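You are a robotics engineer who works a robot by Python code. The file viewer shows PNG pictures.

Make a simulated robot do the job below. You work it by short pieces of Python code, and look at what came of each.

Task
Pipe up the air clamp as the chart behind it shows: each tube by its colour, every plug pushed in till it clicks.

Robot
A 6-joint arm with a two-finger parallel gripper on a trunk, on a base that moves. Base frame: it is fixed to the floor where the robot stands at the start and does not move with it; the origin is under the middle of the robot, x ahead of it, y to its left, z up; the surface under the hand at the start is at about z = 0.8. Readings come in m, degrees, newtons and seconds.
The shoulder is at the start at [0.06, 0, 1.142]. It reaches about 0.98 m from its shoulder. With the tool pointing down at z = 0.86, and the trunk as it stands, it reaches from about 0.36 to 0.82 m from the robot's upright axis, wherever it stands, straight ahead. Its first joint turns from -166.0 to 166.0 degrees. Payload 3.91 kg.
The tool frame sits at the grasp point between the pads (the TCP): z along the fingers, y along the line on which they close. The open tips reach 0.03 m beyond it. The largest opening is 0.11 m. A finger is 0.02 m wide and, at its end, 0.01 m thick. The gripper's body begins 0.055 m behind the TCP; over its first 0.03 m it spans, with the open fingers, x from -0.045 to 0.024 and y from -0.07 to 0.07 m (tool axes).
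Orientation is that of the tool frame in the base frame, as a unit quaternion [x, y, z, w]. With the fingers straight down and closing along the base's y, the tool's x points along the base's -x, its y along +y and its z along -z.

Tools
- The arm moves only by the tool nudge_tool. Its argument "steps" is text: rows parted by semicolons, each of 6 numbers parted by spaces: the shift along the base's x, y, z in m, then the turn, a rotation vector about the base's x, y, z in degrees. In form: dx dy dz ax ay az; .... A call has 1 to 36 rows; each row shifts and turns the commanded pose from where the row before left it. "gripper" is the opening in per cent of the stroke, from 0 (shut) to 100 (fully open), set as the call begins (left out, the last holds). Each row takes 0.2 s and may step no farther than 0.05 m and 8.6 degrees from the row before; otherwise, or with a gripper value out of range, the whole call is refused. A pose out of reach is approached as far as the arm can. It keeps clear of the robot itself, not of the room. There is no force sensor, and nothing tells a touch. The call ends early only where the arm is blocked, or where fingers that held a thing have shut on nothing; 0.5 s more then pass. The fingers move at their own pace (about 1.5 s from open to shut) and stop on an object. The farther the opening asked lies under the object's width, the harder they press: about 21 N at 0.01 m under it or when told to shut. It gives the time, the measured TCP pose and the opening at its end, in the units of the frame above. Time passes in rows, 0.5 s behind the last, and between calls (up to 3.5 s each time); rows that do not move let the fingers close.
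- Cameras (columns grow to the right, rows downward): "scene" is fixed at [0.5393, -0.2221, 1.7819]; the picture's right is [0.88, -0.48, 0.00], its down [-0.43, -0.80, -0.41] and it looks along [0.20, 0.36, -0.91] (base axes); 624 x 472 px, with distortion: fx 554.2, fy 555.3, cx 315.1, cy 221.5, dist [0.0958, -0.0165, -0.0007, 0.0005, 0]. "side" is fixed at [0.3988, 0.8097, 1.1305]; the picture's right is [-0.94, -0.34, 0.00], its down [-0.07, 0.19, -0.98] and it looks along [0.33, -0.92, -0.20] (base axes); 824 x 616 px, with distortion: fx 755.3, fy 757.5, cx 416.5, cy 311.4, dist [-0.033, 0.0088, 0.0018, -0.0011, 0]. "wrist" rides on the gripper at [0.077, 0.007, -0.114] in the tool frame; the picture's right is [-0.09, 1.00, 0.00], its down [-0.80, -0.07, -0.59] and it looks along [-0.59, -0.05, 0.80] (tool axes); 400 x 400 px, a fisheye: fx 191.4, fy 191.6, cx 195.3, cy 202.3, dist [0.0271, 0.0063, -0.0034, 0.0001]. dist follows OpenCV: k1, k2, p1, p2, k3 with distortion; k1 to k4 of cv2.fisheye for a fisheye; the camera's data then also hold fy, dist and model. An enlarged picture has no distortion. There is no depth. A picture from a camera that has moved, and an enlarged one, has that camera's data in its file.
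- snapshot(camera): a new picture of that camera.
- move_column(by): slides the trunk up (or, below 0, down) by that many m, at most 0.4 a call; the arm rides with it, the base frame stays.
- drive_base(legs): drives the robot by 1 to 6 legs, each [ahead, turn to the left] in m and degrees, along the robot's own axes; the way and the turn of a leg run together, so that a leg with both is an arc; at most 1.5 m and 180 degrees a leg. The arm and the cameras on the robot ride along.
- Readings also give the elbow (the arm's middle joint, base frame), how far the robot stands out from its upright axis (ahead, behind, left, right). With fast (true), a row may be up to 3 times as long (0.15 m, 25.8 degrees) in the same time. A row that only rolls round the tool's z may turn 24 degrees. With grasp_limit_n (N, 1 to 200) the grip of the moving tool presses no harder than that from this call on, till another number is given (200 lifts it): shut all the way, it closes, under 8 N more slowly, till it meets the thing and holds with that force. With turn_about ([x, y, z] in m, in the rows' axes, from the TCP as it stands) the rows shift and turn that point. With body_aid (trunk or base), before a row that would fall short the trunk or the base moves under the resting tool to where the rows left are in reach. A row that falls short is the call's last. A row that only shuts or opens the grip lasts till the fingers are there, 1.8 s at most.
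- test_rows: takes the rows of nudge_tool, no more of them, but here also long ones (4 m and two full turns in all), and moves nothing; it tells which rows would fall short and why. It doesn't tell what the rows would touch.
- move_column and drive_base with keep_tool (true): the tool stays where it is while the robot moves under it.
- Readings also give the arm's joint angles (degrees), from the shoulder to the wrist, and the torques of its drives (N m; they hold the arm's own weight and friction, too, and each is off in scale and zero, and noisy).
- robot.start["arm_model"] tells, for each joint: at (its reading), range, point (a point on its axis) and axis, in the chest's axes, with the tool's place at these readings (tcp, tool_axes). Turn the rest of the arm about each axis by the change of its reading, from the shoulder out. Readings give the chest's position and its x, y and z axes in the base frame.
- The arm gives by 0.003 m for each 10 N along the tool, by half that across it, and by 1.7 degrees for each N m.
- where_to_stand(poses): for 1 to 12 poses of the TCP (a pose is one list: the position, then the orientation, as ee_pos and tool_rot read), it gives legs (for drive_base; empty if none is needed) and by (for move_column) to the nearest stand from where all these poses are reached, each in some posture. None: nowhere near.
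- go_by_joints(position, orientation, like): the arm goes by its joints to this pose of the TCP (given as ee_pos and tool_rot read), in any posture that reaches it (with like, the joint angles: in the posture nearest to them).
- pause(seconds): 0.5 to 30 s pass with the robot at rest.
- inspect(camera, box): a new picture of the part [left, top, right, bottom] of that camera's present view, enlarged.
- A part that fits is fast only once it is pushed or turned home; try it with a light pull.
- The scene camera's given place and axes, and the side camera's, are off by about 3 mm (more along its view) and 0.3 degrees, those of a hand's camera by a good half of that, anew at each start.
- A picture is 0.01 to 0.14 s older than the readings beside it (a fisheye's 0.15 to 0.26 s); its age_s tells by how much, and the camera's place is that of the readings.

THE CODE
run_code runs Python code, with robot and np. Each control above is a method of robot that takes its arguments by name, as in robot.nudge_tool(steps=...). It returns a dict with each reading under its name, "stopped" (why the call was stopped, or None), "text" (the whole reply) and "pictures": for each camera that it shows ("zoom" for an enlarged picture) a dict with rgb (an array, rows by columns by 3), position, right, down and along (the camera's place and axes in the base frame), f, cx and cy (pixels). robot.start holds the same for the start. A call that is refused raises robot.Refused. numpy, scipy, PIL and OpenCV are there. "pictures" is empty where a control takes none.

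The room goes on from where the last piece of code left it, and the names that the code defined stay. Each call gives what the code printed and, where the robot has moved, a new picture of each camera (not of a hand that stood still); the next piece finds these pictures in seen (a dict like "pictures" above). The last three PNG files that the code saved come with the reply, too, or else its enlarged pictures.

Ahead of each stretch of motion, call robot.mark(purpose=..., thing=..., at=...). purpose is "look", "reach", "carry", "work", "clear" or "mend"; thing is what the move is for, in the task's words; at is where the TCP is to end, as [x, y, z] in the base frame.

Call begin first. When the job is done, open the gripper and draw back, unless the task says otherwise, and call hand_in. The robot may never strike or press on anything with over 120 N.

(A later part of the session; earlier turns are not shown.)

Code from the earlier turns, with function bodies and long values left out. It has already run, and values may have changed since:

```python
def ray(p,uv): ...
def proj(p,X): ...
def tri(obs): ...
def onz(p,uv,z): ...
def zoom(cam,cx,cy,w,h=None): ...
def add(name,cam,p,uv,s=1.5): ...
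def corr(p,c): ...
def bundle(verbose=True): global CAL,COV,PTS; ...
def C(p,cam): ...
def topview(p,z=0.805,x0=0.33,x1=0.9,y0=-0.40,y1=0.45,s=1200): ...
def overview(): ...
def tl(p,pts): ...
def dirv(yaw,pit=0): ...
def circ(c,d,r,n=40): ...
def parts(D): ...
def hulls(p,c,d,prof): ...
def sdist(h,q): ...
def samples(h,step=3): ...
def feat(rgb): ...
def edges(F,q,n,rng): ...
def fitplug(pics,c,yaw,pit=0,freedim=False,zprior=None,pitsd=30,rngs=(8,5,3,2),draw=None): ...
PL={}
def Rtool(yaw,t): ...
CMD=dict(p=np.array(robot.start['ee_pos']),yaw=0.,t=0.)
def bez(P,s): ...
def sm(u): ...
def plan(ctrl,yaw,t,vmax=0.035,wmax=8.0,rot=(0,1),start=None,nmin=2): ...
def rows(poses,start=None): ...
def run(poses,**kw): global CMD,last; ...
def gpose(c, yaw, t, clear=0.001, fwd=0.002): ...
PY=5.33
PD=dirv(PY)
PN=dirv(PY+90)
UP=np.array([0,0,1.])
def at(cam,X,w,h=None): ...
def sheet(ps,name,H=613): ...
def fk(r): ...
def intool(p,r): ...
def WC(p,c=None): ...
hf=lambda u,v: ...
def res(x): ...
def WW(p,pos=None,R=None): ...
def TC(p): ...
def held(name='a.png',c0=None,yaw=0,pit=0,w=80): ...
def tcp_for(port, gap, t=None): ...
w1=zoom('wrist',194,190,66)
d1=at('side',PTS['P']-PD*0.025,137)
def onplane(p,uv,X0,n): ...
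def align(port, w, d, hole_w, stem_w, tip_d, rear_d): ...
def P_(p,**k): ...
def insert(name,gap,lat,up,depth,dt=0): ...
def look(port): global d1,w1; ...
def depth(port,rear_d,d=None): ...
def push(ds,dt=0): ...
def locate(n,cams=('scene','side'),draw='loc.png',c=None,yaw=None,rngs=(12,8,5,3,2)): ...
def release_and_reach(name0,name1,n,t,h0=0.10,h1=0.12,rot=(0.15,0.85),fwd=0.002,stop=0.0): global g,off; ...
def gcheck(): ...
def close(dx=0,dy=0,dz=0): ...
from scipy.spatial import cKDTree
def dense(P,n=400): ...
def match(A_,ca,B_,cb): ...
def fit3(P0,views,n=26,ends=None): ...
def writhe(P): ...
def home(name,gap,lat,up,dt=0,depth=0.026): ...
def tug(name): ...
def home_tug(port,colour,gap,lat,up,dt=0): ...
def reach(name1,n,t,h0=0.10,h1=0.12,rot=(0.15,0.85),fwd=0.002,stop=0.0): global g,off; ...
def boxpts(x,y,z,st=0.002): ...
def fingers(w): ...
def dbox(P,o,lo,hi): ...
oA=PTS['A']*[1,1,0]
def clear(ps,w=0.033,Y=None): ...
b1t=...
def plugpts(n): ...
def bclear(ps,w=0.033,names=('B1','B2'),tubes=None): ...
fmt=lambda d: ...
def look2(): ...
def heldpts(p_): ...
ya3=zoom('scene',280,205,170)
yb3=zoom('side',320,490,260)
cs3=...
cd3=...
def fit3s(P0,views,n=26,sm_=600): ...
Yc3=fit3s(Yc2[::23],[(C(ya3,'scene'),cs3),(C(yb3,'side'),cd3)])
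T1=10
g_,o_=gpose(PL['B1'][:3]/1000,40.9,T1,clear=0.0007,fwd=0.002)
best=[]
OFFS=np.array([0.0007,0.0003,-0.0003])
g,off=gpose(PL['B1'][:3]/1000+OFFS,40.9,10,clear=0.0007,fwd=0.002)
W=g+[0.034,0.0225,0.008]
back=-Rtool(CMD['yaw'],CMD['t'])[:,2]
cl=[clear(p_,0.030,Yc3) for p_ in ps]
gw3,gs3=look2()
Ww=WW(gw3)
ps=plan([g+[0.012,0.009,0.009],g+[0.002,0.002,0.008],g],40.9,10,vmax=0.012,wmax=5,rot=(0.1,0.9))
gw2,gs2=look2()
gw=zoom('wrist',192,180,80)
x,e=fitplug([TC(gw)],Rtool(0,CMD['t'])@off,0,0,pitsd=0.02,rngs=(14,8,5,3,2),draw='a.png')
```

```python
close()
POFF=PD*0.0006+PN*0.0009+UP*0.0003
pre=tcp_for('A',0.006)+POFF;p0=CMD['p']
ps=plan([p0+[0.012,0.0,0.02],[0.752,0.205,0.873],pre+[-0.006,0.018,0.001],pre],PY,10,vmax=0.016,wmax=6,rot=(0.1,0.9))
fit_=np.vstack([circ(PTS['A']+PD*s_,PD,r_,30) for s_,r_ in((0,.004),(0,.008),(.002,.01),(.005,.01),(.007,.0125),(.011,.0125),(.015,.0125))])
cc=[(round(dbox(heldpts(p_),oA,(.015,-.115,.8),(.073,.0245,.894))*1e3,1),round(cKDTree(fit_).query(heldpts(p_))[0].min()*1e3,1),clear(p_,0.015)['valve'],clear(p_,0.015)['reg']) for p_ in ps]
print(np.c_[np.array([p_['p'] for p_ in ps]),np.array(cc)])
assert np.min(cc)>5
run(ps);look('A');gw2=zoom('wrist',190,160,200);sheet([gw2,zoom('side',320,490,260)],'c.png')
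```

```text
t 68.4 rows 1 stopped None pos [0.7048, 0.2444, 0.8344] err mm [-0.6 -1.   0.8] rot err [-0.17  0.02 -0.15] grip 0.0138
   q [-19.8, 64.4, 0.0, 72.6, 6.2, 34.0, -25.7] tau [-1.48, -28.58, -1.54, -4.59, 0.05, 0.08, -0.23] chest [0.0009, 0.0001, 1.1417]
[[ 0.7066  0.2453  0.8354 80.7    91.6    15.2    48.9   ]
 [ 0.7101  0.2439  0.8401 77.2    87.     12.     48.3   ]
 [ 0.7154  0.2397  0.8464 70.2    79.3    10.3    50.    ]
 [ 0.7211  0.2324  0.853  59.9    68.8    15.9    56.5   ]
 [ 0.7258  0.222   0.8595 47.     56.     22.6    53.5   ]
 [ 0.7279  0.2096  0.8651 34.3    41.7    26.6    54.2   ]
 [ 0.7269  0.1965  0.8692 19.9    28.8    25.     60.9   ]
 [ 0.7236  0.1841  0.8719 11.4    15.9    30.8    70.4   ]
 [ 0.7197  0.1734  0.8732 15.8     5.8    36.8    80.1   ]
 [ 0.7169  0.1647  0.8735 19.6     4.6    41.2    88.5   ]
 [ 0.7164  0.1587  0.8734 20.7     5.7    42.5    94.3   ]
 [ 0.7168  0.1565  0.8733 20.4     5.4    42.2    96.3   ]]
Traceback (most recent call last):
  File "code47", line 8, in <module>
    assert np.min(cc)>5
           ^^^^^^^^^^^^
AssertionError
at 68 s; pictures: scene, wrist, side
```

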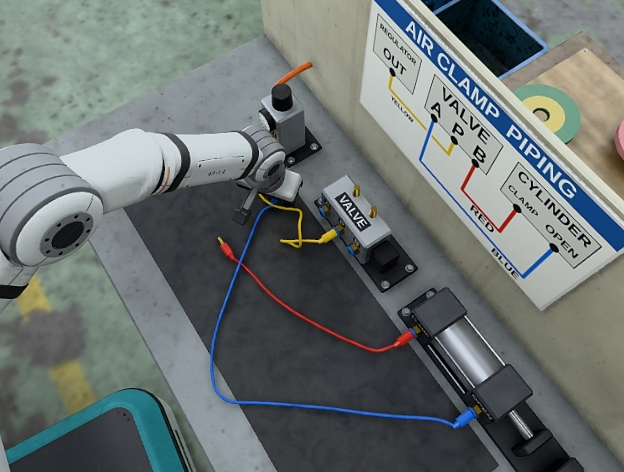

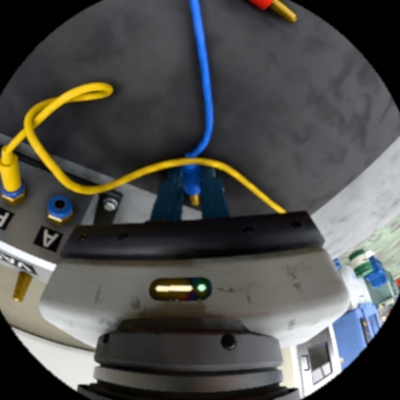

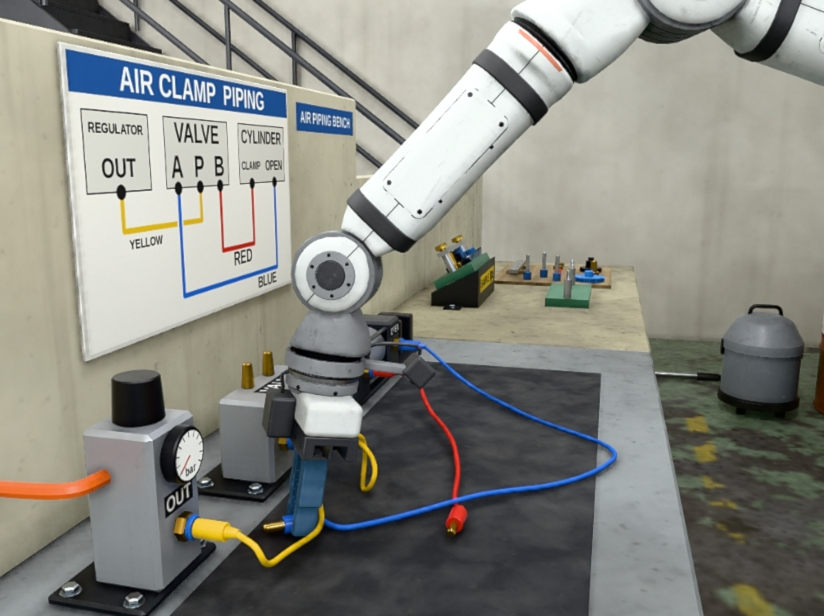

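```python
pre=tcp_for('A',0.0065)+POFF
ps=plan([p0+[0.008,0.0,0.02],[0.752,0.205,0.873],pre+[-0.009,0.018,0.001],pre],PY,10,vmax=0.016,wmax=6,rot=(0.1,0.9))
cc=[(round(dbox(heldpts(p_),oA,(.015,-.115,.8),(.073,.0245,.894))*1e3,1),round(cKDTree(fit_).query(heldpts(p_))[0].min()*1e3,1),clear(p_,0.015)['valve'],clear(p_,0.015)['reg']) for p_ in ps]
print(np.min(cc,0));assert np.min(cc)>5
robot.mark(purpose='carry',thing='blue plug to valve port A',at=pre.tolist())
run(ps);look('A');gw2=zoom('wrist',190,160,200);sheet([gw2,zoom('side',320,490,260)],'c.png')
```

```text
[13.3  5.9 11.  48.8]
t 71.2 rows 12 stopped None pos [0.7154, 0.1568, 0.875] err mm [-0.9  0.3  1.7] rot err [ 0.01  0.12 -0.26] grip 0.0138
   q [-13.9, 58.1, 0.0, 78.9, -2.7, 33.3, 11.0] tau [-1.19, -28.7, -1.61, -4.83, 0.04, 0.02, -0.31] chest [0.0009, 0.0, 1.1417]
at 71 s; pictures: scene, wrist, side, a.png, b.png, c.png
```

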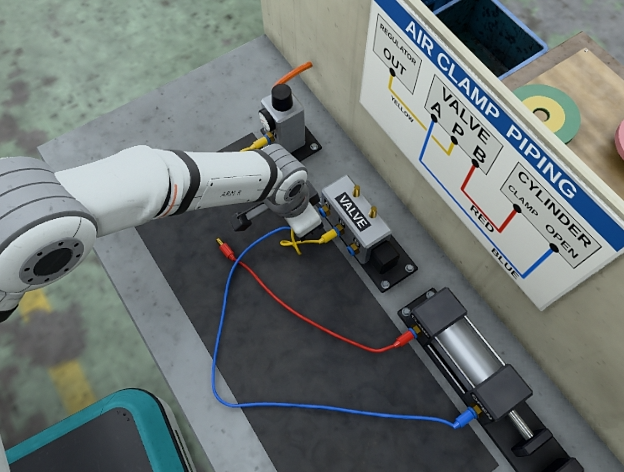

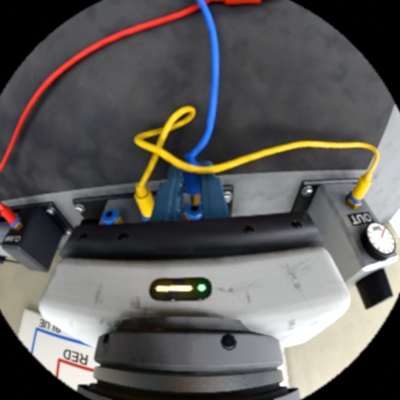

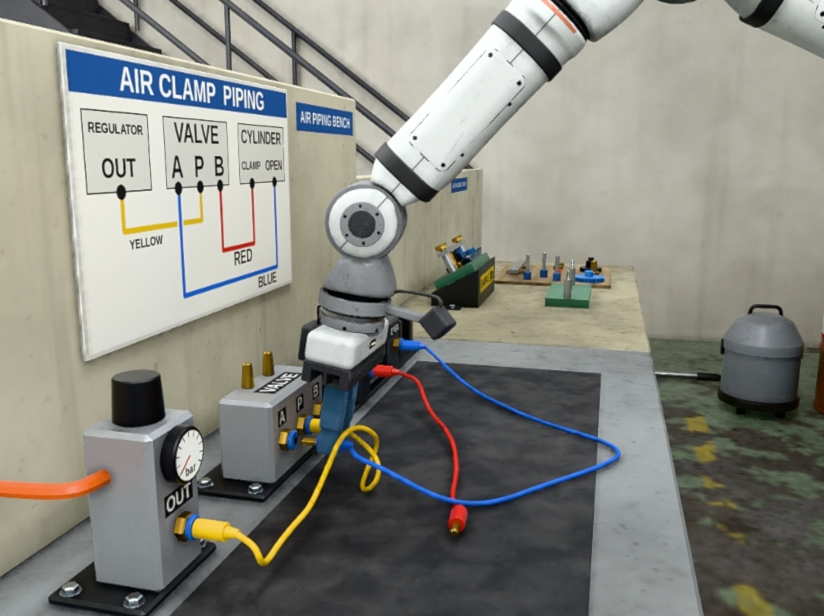

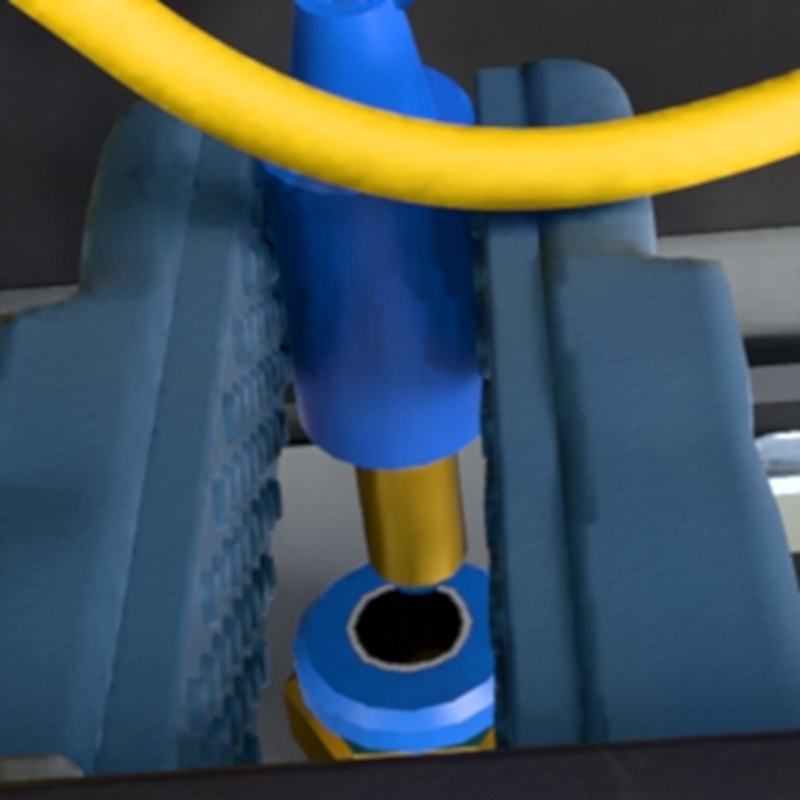

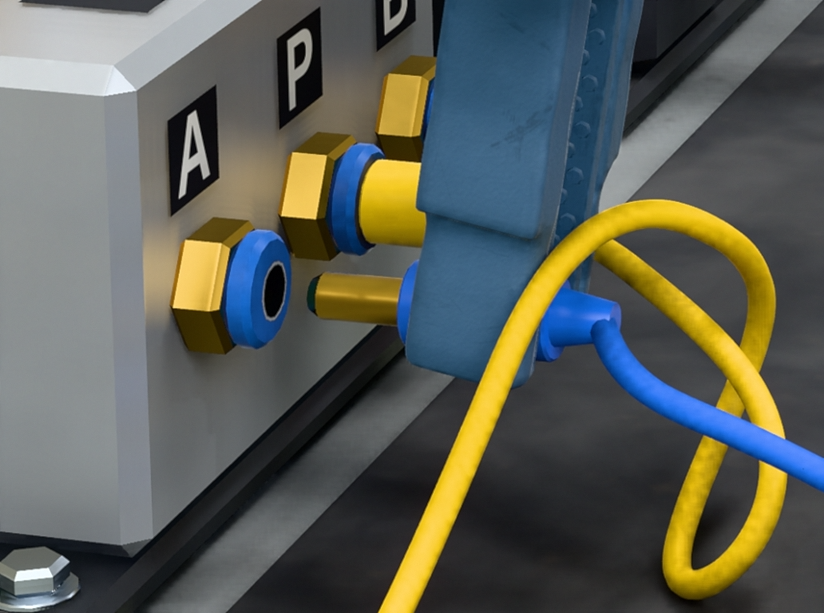

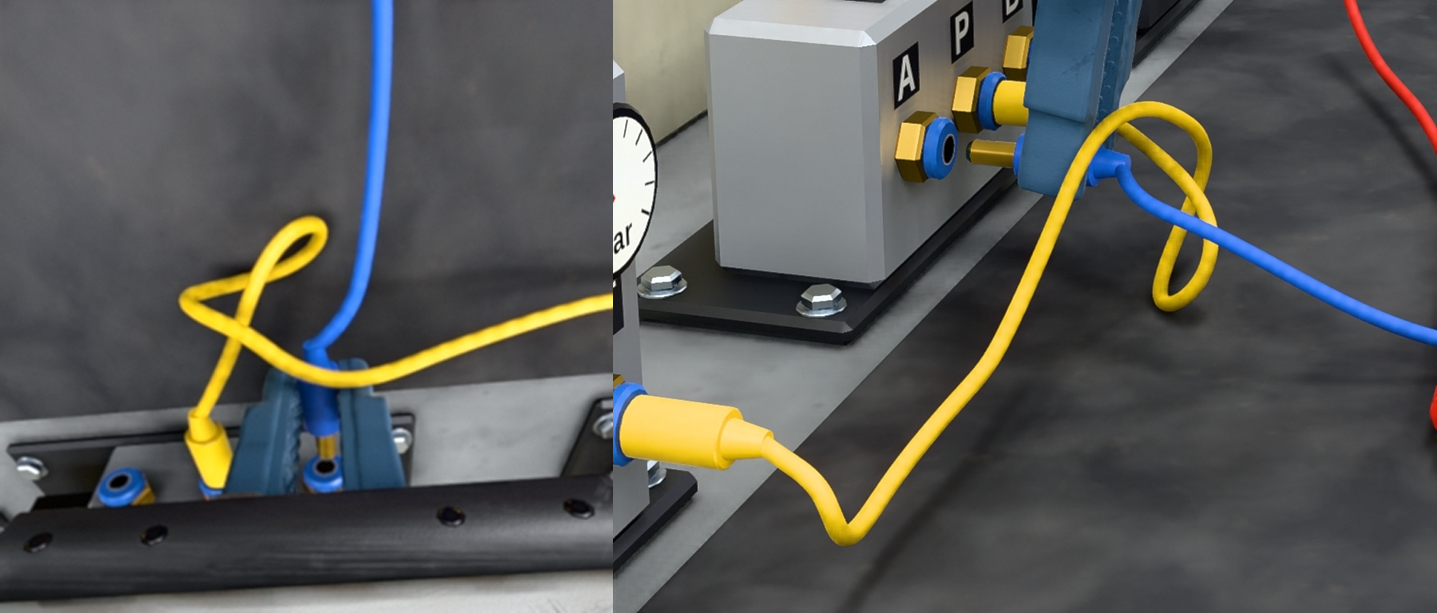

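```python
a=align('A',w1,d1,(409.5,626),(416.5,540),(311,295),(616,322))
```

```text
gap 7.30 left 1.52 up 0.52 pitch -0.75 len 54.6 stem [ 34.921    0.055  -24.5675] hole [ 45.7601  -1.4659 -25.0847] hole px [[274.6355 290.6621]]
at 71 s; pictures: al.png
```

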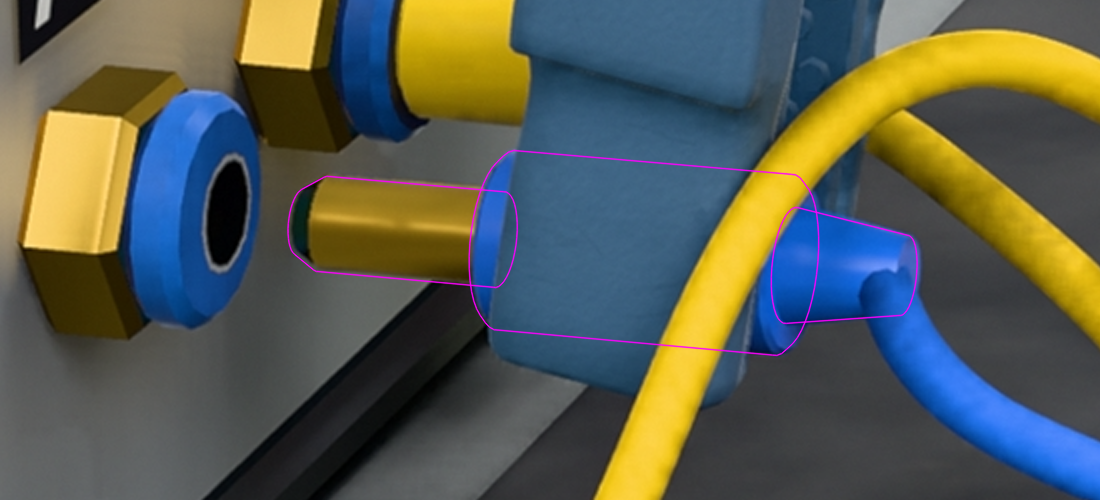

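```python
res_A=home_tug('A','blue',0.0073,0.0014,0.0005,dt=0.5)
ov=overview()
```

```text
t 73.0 rows 8 stopped None pos [0.741, 0.1597, 0.873] err mm [-8.   1.6  0.7] rot err [-0.02  1.18  0.09] grip 0.0138
   q [-13.5, 61.5, 0.0, 71.7, -2.3, 36.9, 9.9] tau [1.24, -31.98, -1.55, -12.32, -0.57, -4.29, -0.19] chest [-0.0016, -0.0006, 1.1418]
lag 0.007859024174692112
t 73.8 rows 2 stopped None pos [0.7407, 0.1595, 0.8727] err mm [1.4 2.3 0.3] rot err [ 0.19 -0.17  0.21] grip 0.0138
   q [-13.5, 60.7, 0.0, 73.2, -2.2, 35.4, 9.7] tau [-0.99, -26.95, -1.63, -3.25, 0.01, 1.27, -0.22] chest [0.0017, 0.0011, 1.141]
at 74 s; pictures: scene, wrist, side, a.png, b.png, top.png
```

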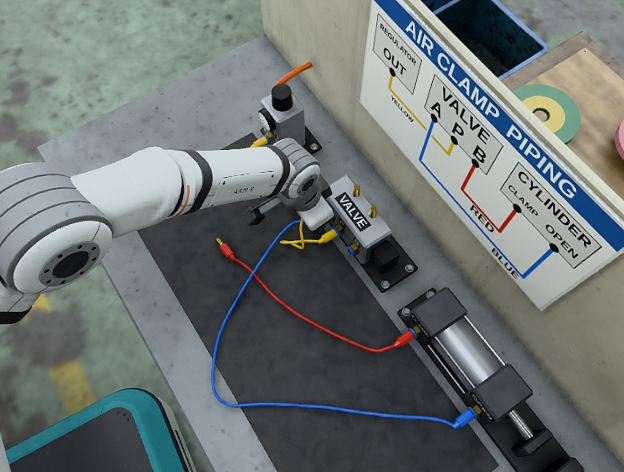

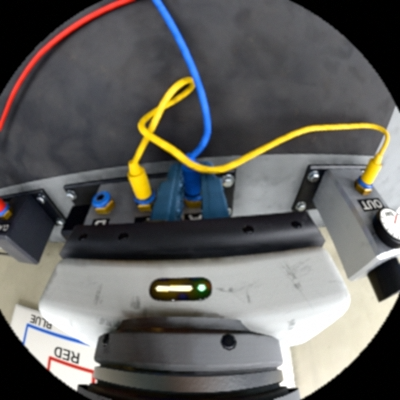

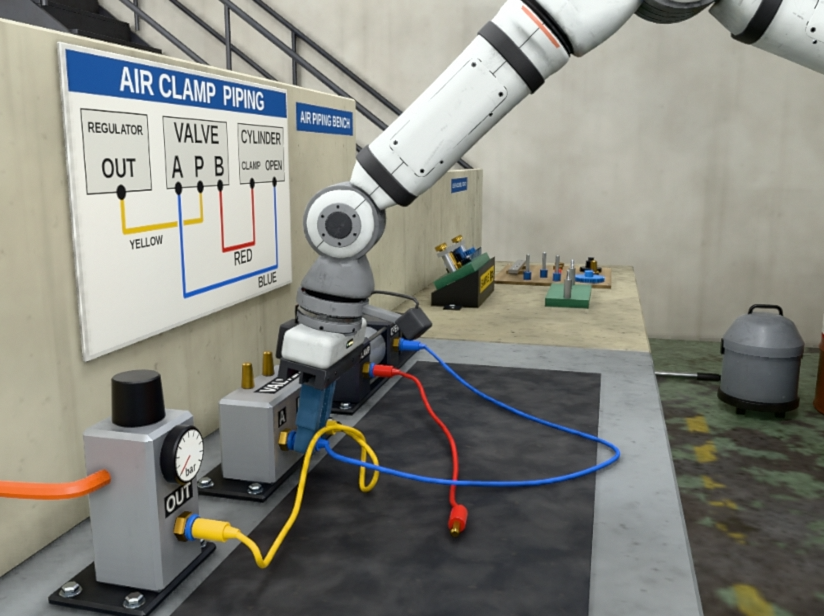

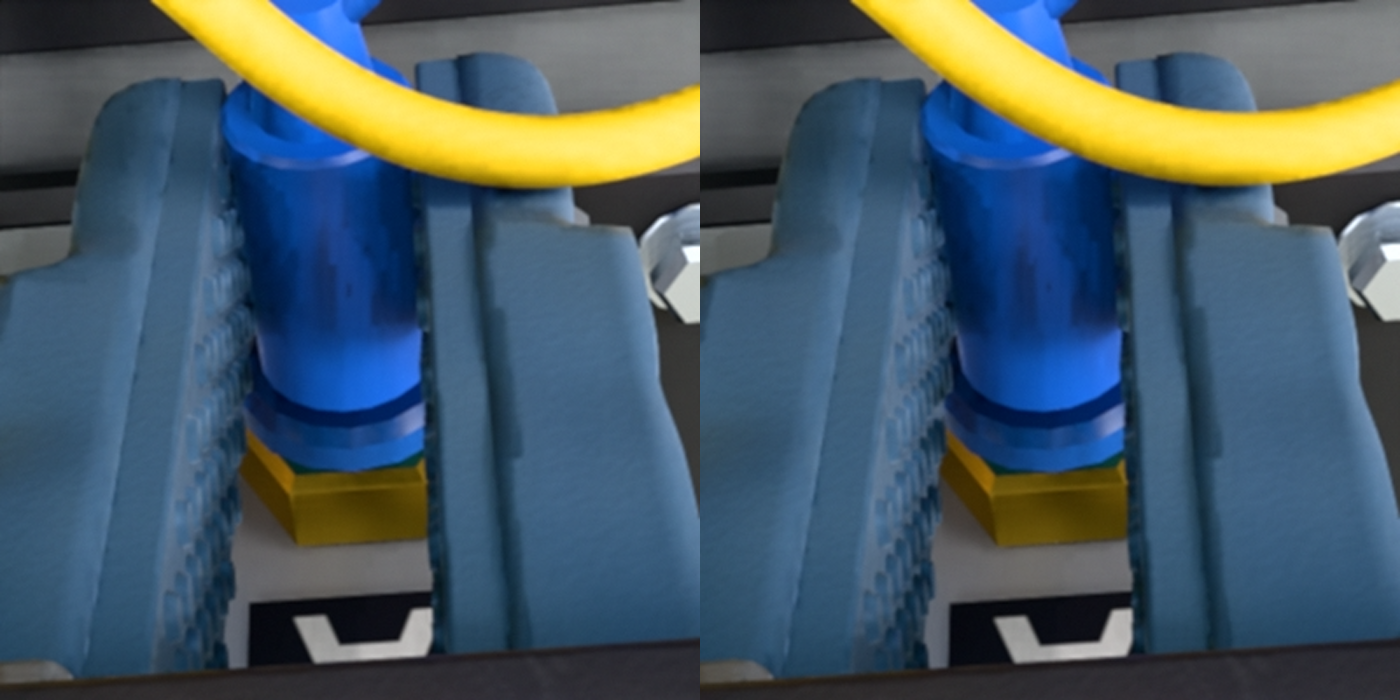

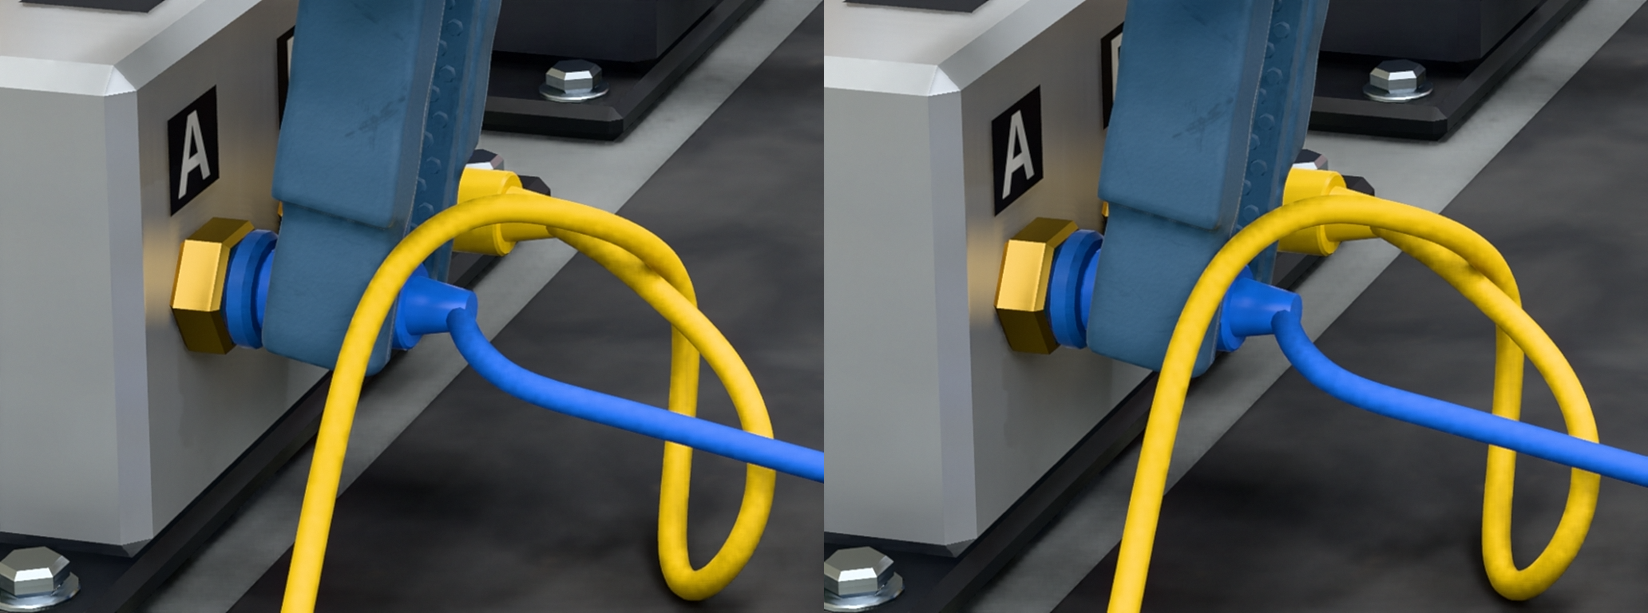

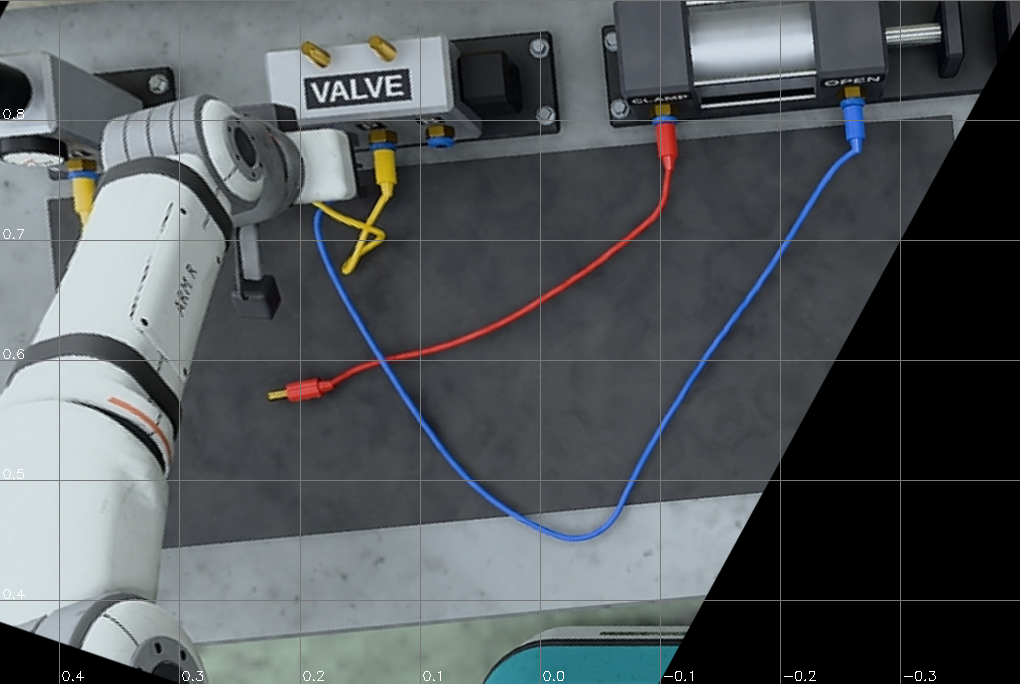

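```python
x,e=locate('R2',c=[0.575,0.196,0.8096],yaw=99)
assert e<0.4 and abs(x[2]-809.6)<1;PL['R2']=x
OFFS=np.array([0.0011,0.0008,-0.0006])
g,off=gpose(x[:3]/1000+OFFS,x[3],10)
robot.mark(purpose='clear',thing='blue plug in valve port A',at=CMD['p'].tolist())
run([dict(CMD)],gripper=27)
robot.mark(purpose='reach',thing='red tube, second plug',at=g.tolist())
run(plan([CMD['p']+UP*0.06,CMD['p']+UP*0.10,g+UP*0.12,g+UP*0.07,g],x[3],10,wmax=8.4,rot=(0.15,0.88)))
x=gcheck()
```

```text
R2 [575.66 192.81 809.92 100.98   1.61] 0.41 was [561.46 210.65 809.68  91.31  -1.18]
Traceback (most recent call last):
  File "code51", line 2, in <module>
    assert e<0.4 and abs(x[2]-809.6)<1;PL['R2']=x
           ^^^^^^^^^^^^^^^^^^^^^^^^^^^
AssertionError
at 74 s; pictures: loc.png
```

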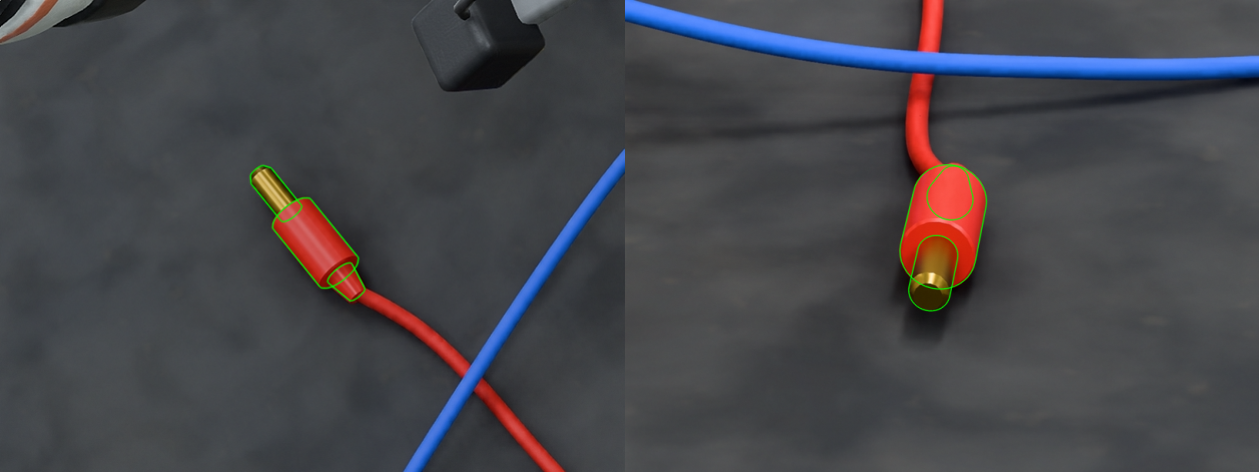

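```python
x,e=locate('R2',c=x[:3]/1000,yaw=x[3],rngs=(4,3,2,2));PL['R2']=x
OFFS=np.array([0.0011,0.0008,-0.0005])
g,off=gpose(np.r_[x[:2]/1000,0.8096]+OFFS,x[3],10)
robot.mark(purpose='clear',thing='blue plug in valve port A',at=CMD['p'].tolist())
run([dict(CMD)],gripper=27)
robot.mark(purpose='reach',thing='red tube, second plug',at=g.tolist())
run(plan([CMD['p']+UP*0.06,CMD['p']+UP*0.10,g+UP*0.12,g+UP*0.07,g],x[3],10,wmax=8.4,rot=(0.15,0.88)))
x=gcheck()
```

```text
R2 [575.67 192.76 809.9  100.98   1.59] 0.39 was [561.46 210.65 809.68  91.31  -1.18]
t 74.4 rows 1 stopped None pos [0.7381, 0.1577, 0.8722] err mm [-1.2  0.5 -0.2] rot err [-0.23 -0.08 -0.29] grip 0.0297
   q [-13.6, 60.7, 0.0, 73.3, -3.0, 35.7, 10.9] tau [-1.31, -28.52, -1.56, -5.59, 0.07, 0.08, -0.27] chest [0.0014, -0.0014, 1.1421]
t 79.4 rows 24 stopped None pos [0.5778, 0.1891, 0.8354] err mm [-0.2  1.8  1.4] rot err [ 0.    0.28 -0.2 ] grip 0.0297
   q [-16.3, 53.6, 0.0, 99.2, 21.5, 28.1, -103.6] tau [-1.64, -24.97, -1.52, -3.24, 0.26, 0.18, -0.31] chest [0.0014, -0.0015, 1.1421]
plug in hand frame [  5.14   0.38 -25.79  -0.15] 0.47 wanted [  6.4157   0.     -24.8675]
at 79 s; pictures: scene, wrist, side, loc.png, a.png, b.png
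```

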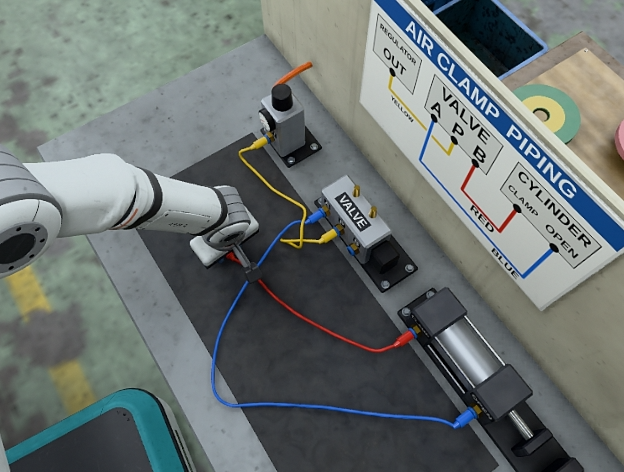

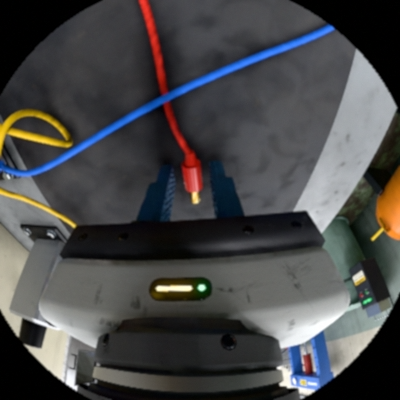

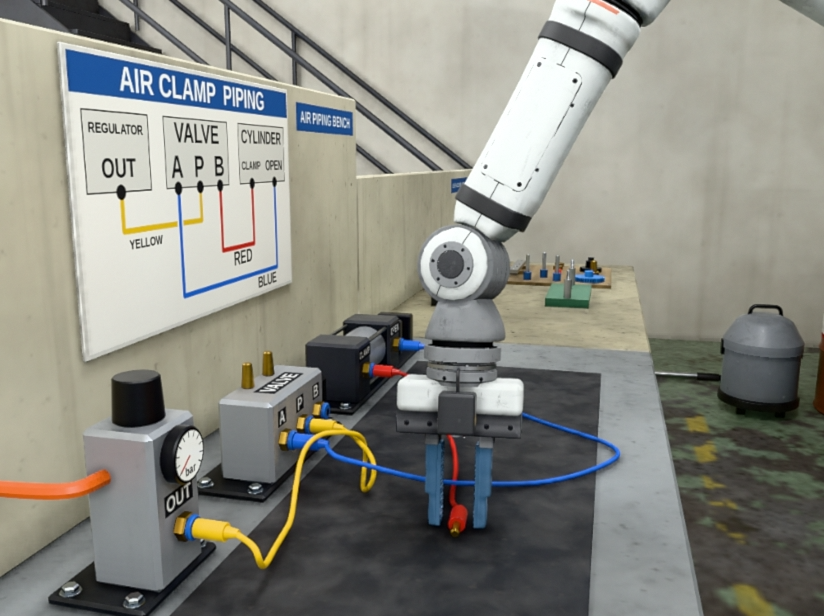

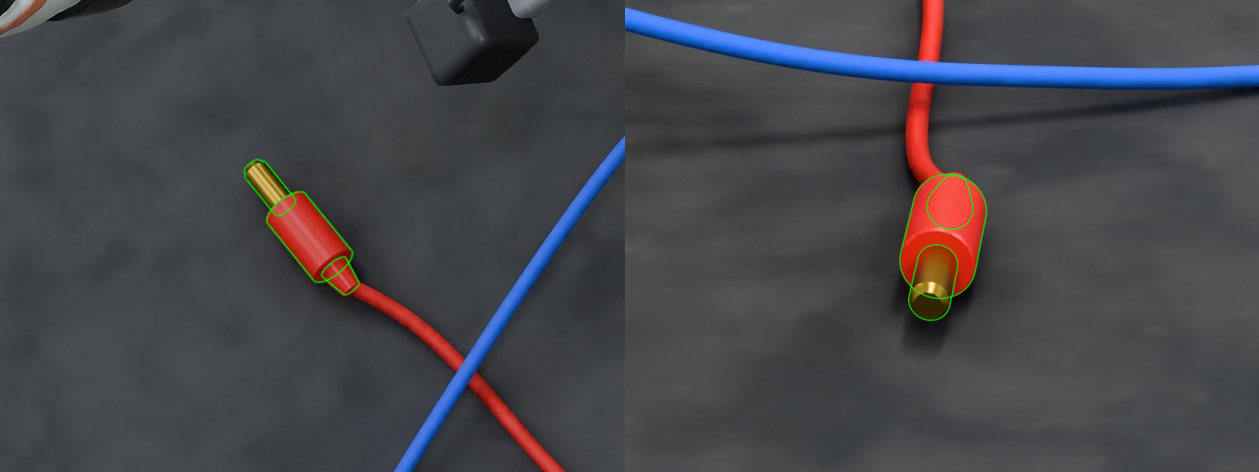

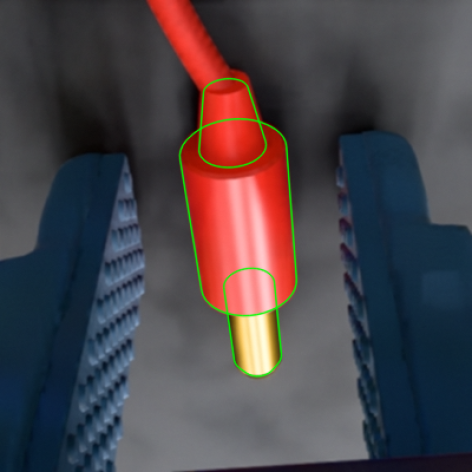

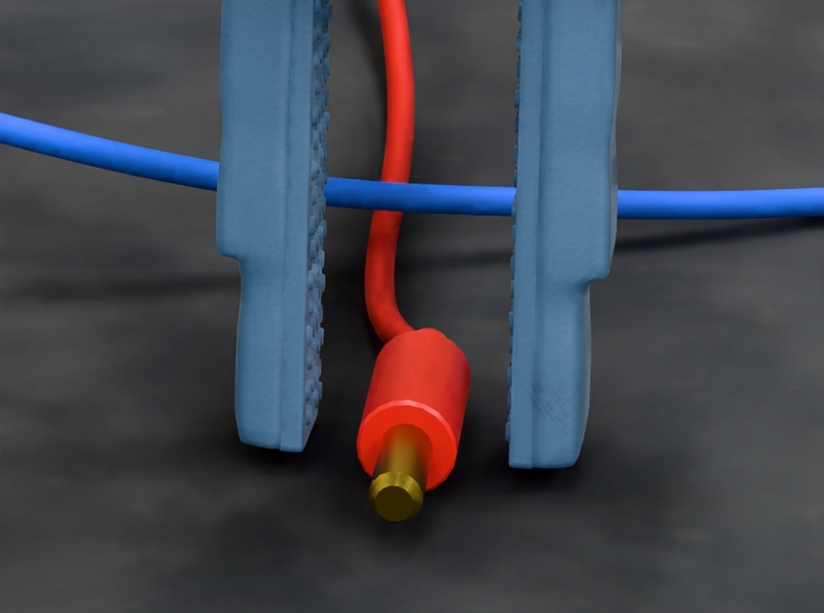

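```python
close(-0.0013,0.0003,-0.0005)
POFF=PD*0.0008+PN*0.0002+UP*0.0
pre=tcp_for('B',0.006)+POFF;p0=CMD['p'];M=np.array([0.668,0.056,0.945])
ps=plan([[0.584,0.168,0.93],[0.605,0.10,1.0],[0.65,0.06,0.985],M],PY,10,vmax=0.028,wmax=8.4,rot=(0.08,1.0))
ds=[np.linalg.norm(p_['p']+Rtool(p_['yaw'],10)@off-dirv(p_['yaw'])*0.023-(PTS['CLAMP']-PD*0.036)) for p_ in [CMD]+ps];print(np.round(ds,3))
assert max(ds)<ds[0]+0.004
robot.mark(purpose='carry',thing='red plug to valve port B',at=pre.tolist())
run(ps)
sheet([zoom('wrist',190,140,240),zoom('side',400,410,300)],'c.png')
```

```text
t 80.0 rows 3 stopped None pos [0.5778, 0.1879, 0.8345] err mm [-0.1  2.   1. ] rot err [ 0.02  0.12 -0.22] grip 0.0139
   q [-16.2, 53.6, 0.0, 99.3, 21.7, 27.9, -103.8] tau [-0.89, -24.26, -1.56, -2.24, 0.17, 0.27, -0.3] chest [0.0012, -0.0014, 1.1421]
[0.332 0.331 0.329 0.326 0.323 0.318 0.313 0.308 0.301 0.294 0.286 0.276 0.265 0.252 0.239 0.227 0.217 0.211 0.208 0.207]
t 84.4 rows 19 stopped None pos [0.6679, 0.0573, 0.9449] err mm [-0.1  1.3 -0.1] rot err [-0.11  0.   -0.16] grip 0.0139
   q [-5.4, 44.0, 0.0, 95.3, -0.3, 30.7, 0.4] tau [-1.52, -25.27, -1.61, -4.71, 0.02, -0.08, -0.28] chest [0.0012, -0.0015, 1.1421]
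at 84 s; pictures: scene, wrist, side, c.png
```

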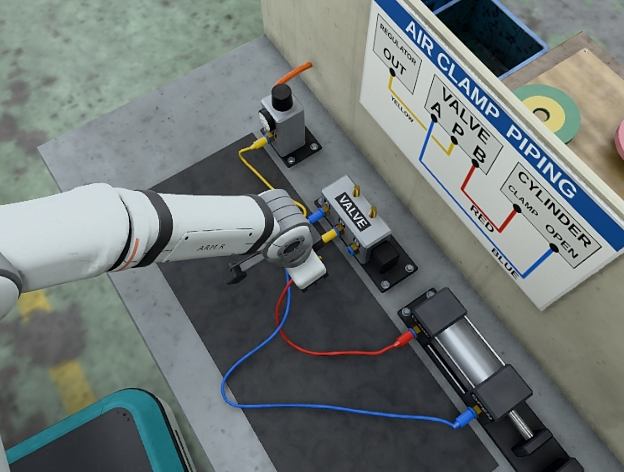

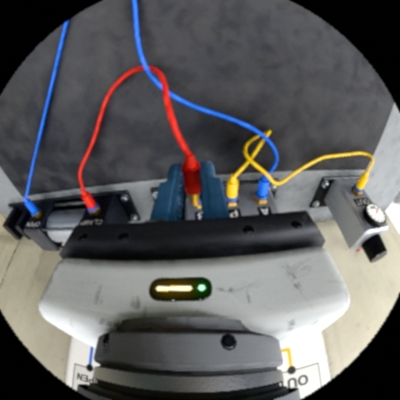

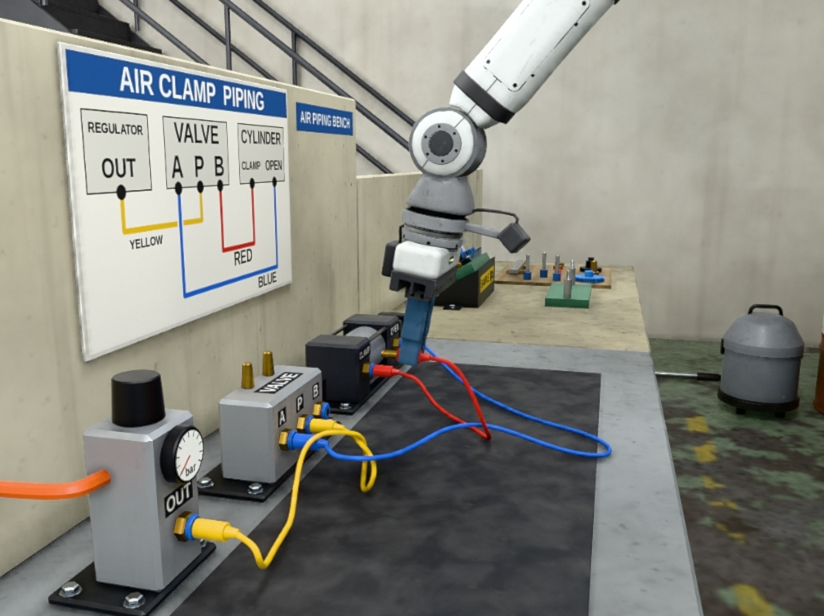

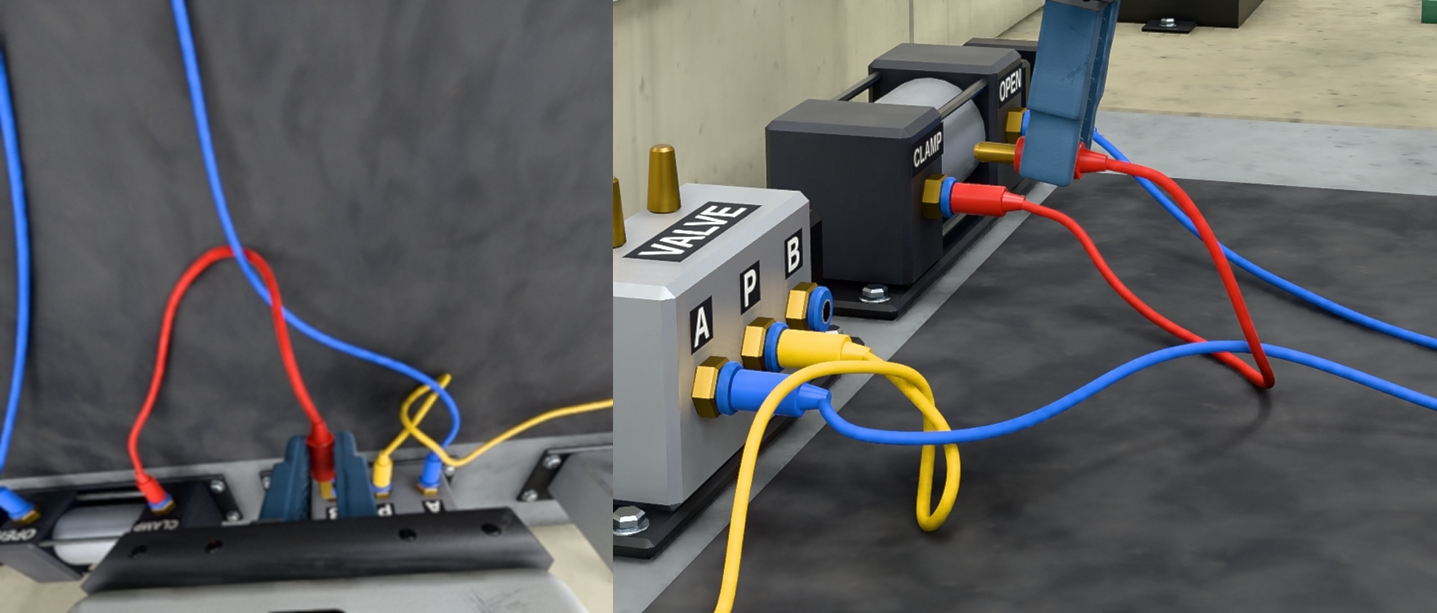

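```python
run(plan([pre-PD*0.035+UP*0.012,pre],PY,10,vmax=0.022));look('B')
```

```text
t 86.3 rows 7 stopped None pos [0.7238, 0.0643, 0.874] err mm [-1.8  0.1  0.6] rot err [-0.12  0.   -0.05] grip 0.0139
   q [-5.7, 57.3, 0.0, 80.7, -0.3, 32.1, 0.7] tau [-1.17, -28.54, -1.58, -4.89, 0.1, -0.08, -0.27] chest [0.0012, -0.0015, 1.1421]
at 86 s; pictures: scene, wrist, side, a.png, b.png
```

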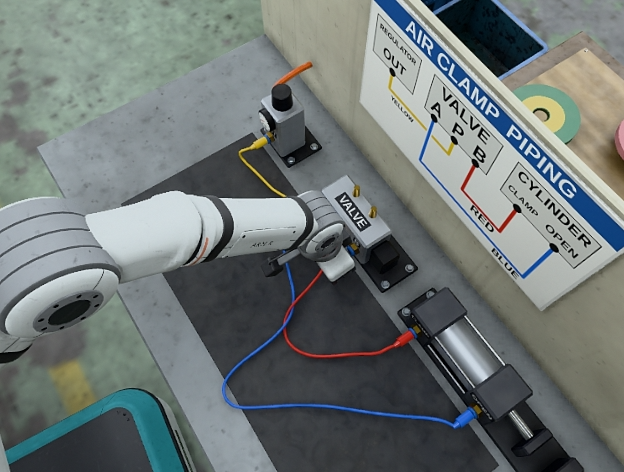

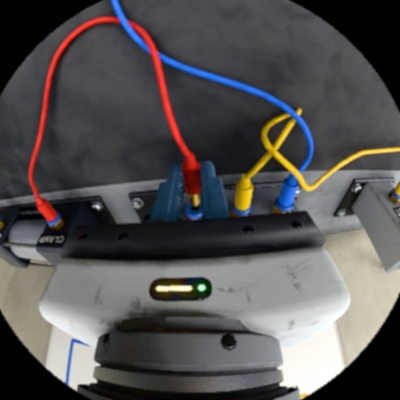

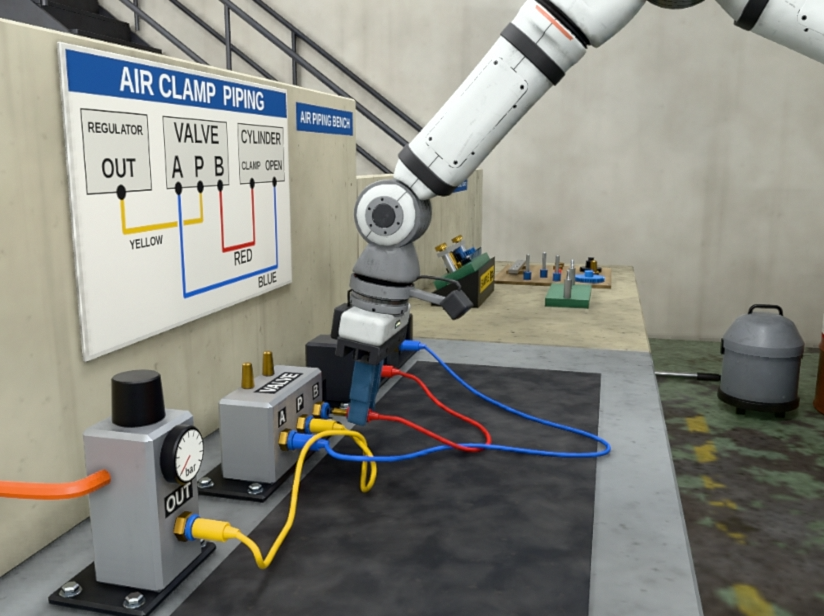

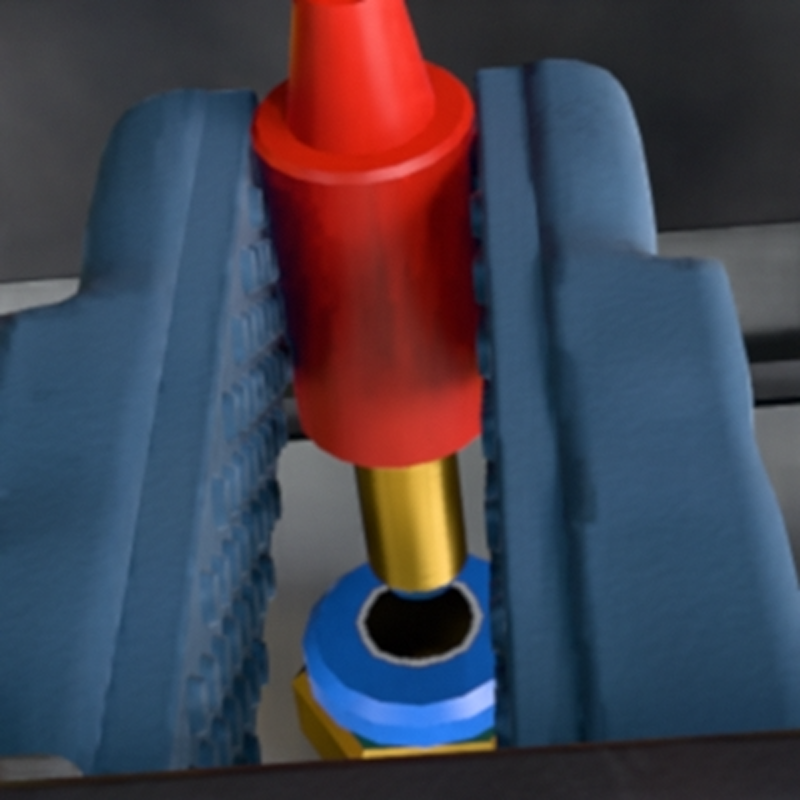

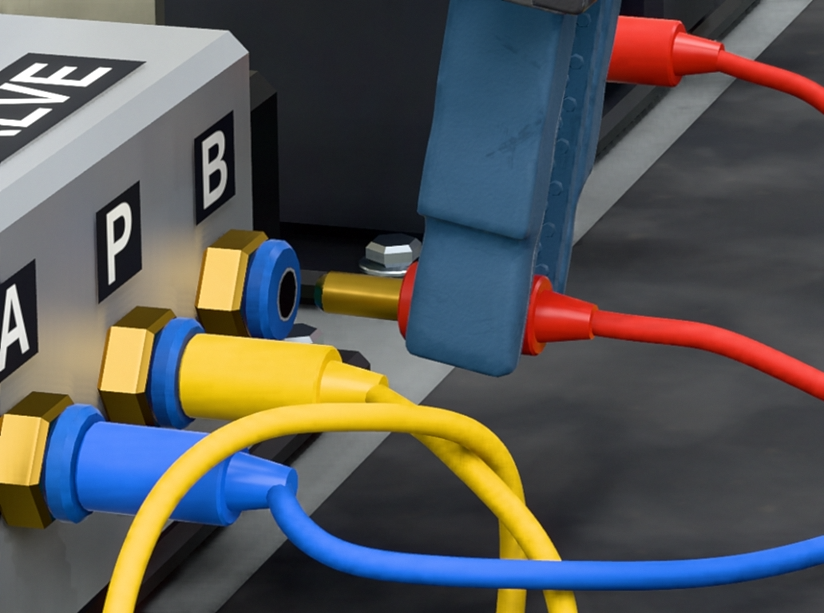

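```python
a=align('B',w1,d1,(419.5,620),(416.5,545),(318,292),(593,322))
```

```text
gap 6.49 left 0.63 up 1.22 pitch 1.04 len 54.3 stem [ 35.8126  -0.0177 -24.8675] hole [ 46.2193  -0.6493 -26.0871] hole px [[286.9933 294.1583]]
at 86 s; pictures: al.png
```

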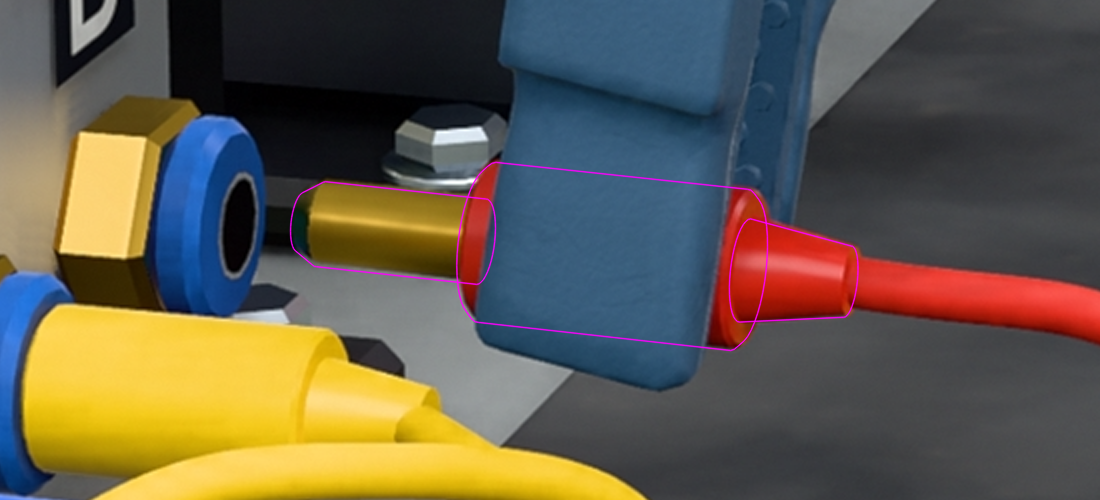

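```python
res_B=home_tug('B','red',0.0065,0.0006,0.0013,dt=-1.2)
```

```text
t 88.3 rows 8 stopped None pos [0.7501, 0.0681, 0.8736] err mm [-8.1  1.4  1. ] rot err [-0.04  1.09 -0.04] grip 0.0137
   q [-5.5, 61.3, 0.0, 71.9, 0.2, 38.3, 0.0] tau [0.02, -32.31, -1.58, -12.0, 0.04, -4.14, -0.29] chest [-0.0024, 0.0009, 1.142]
lag 0.007901989138034027
t 88.9 rows 2 stopped None pos [0.7498, 0.0682, 0.8734] err mm [1.4 2.4 0.7] rot err [-0.05 -0.27 -0.05] grip 0.0137
   q [-5.6, 60.6, 0.0, 73.2, -0.3, 37.0, 0.5] tau [-0.1, -27.16, -1.55, -3.4, 0.06, 1.36, -0.28] chest [0.0009, 0.0001, 1.1412]
at 89 s; pictures: scene, wrist, side, a.png, b.png
```

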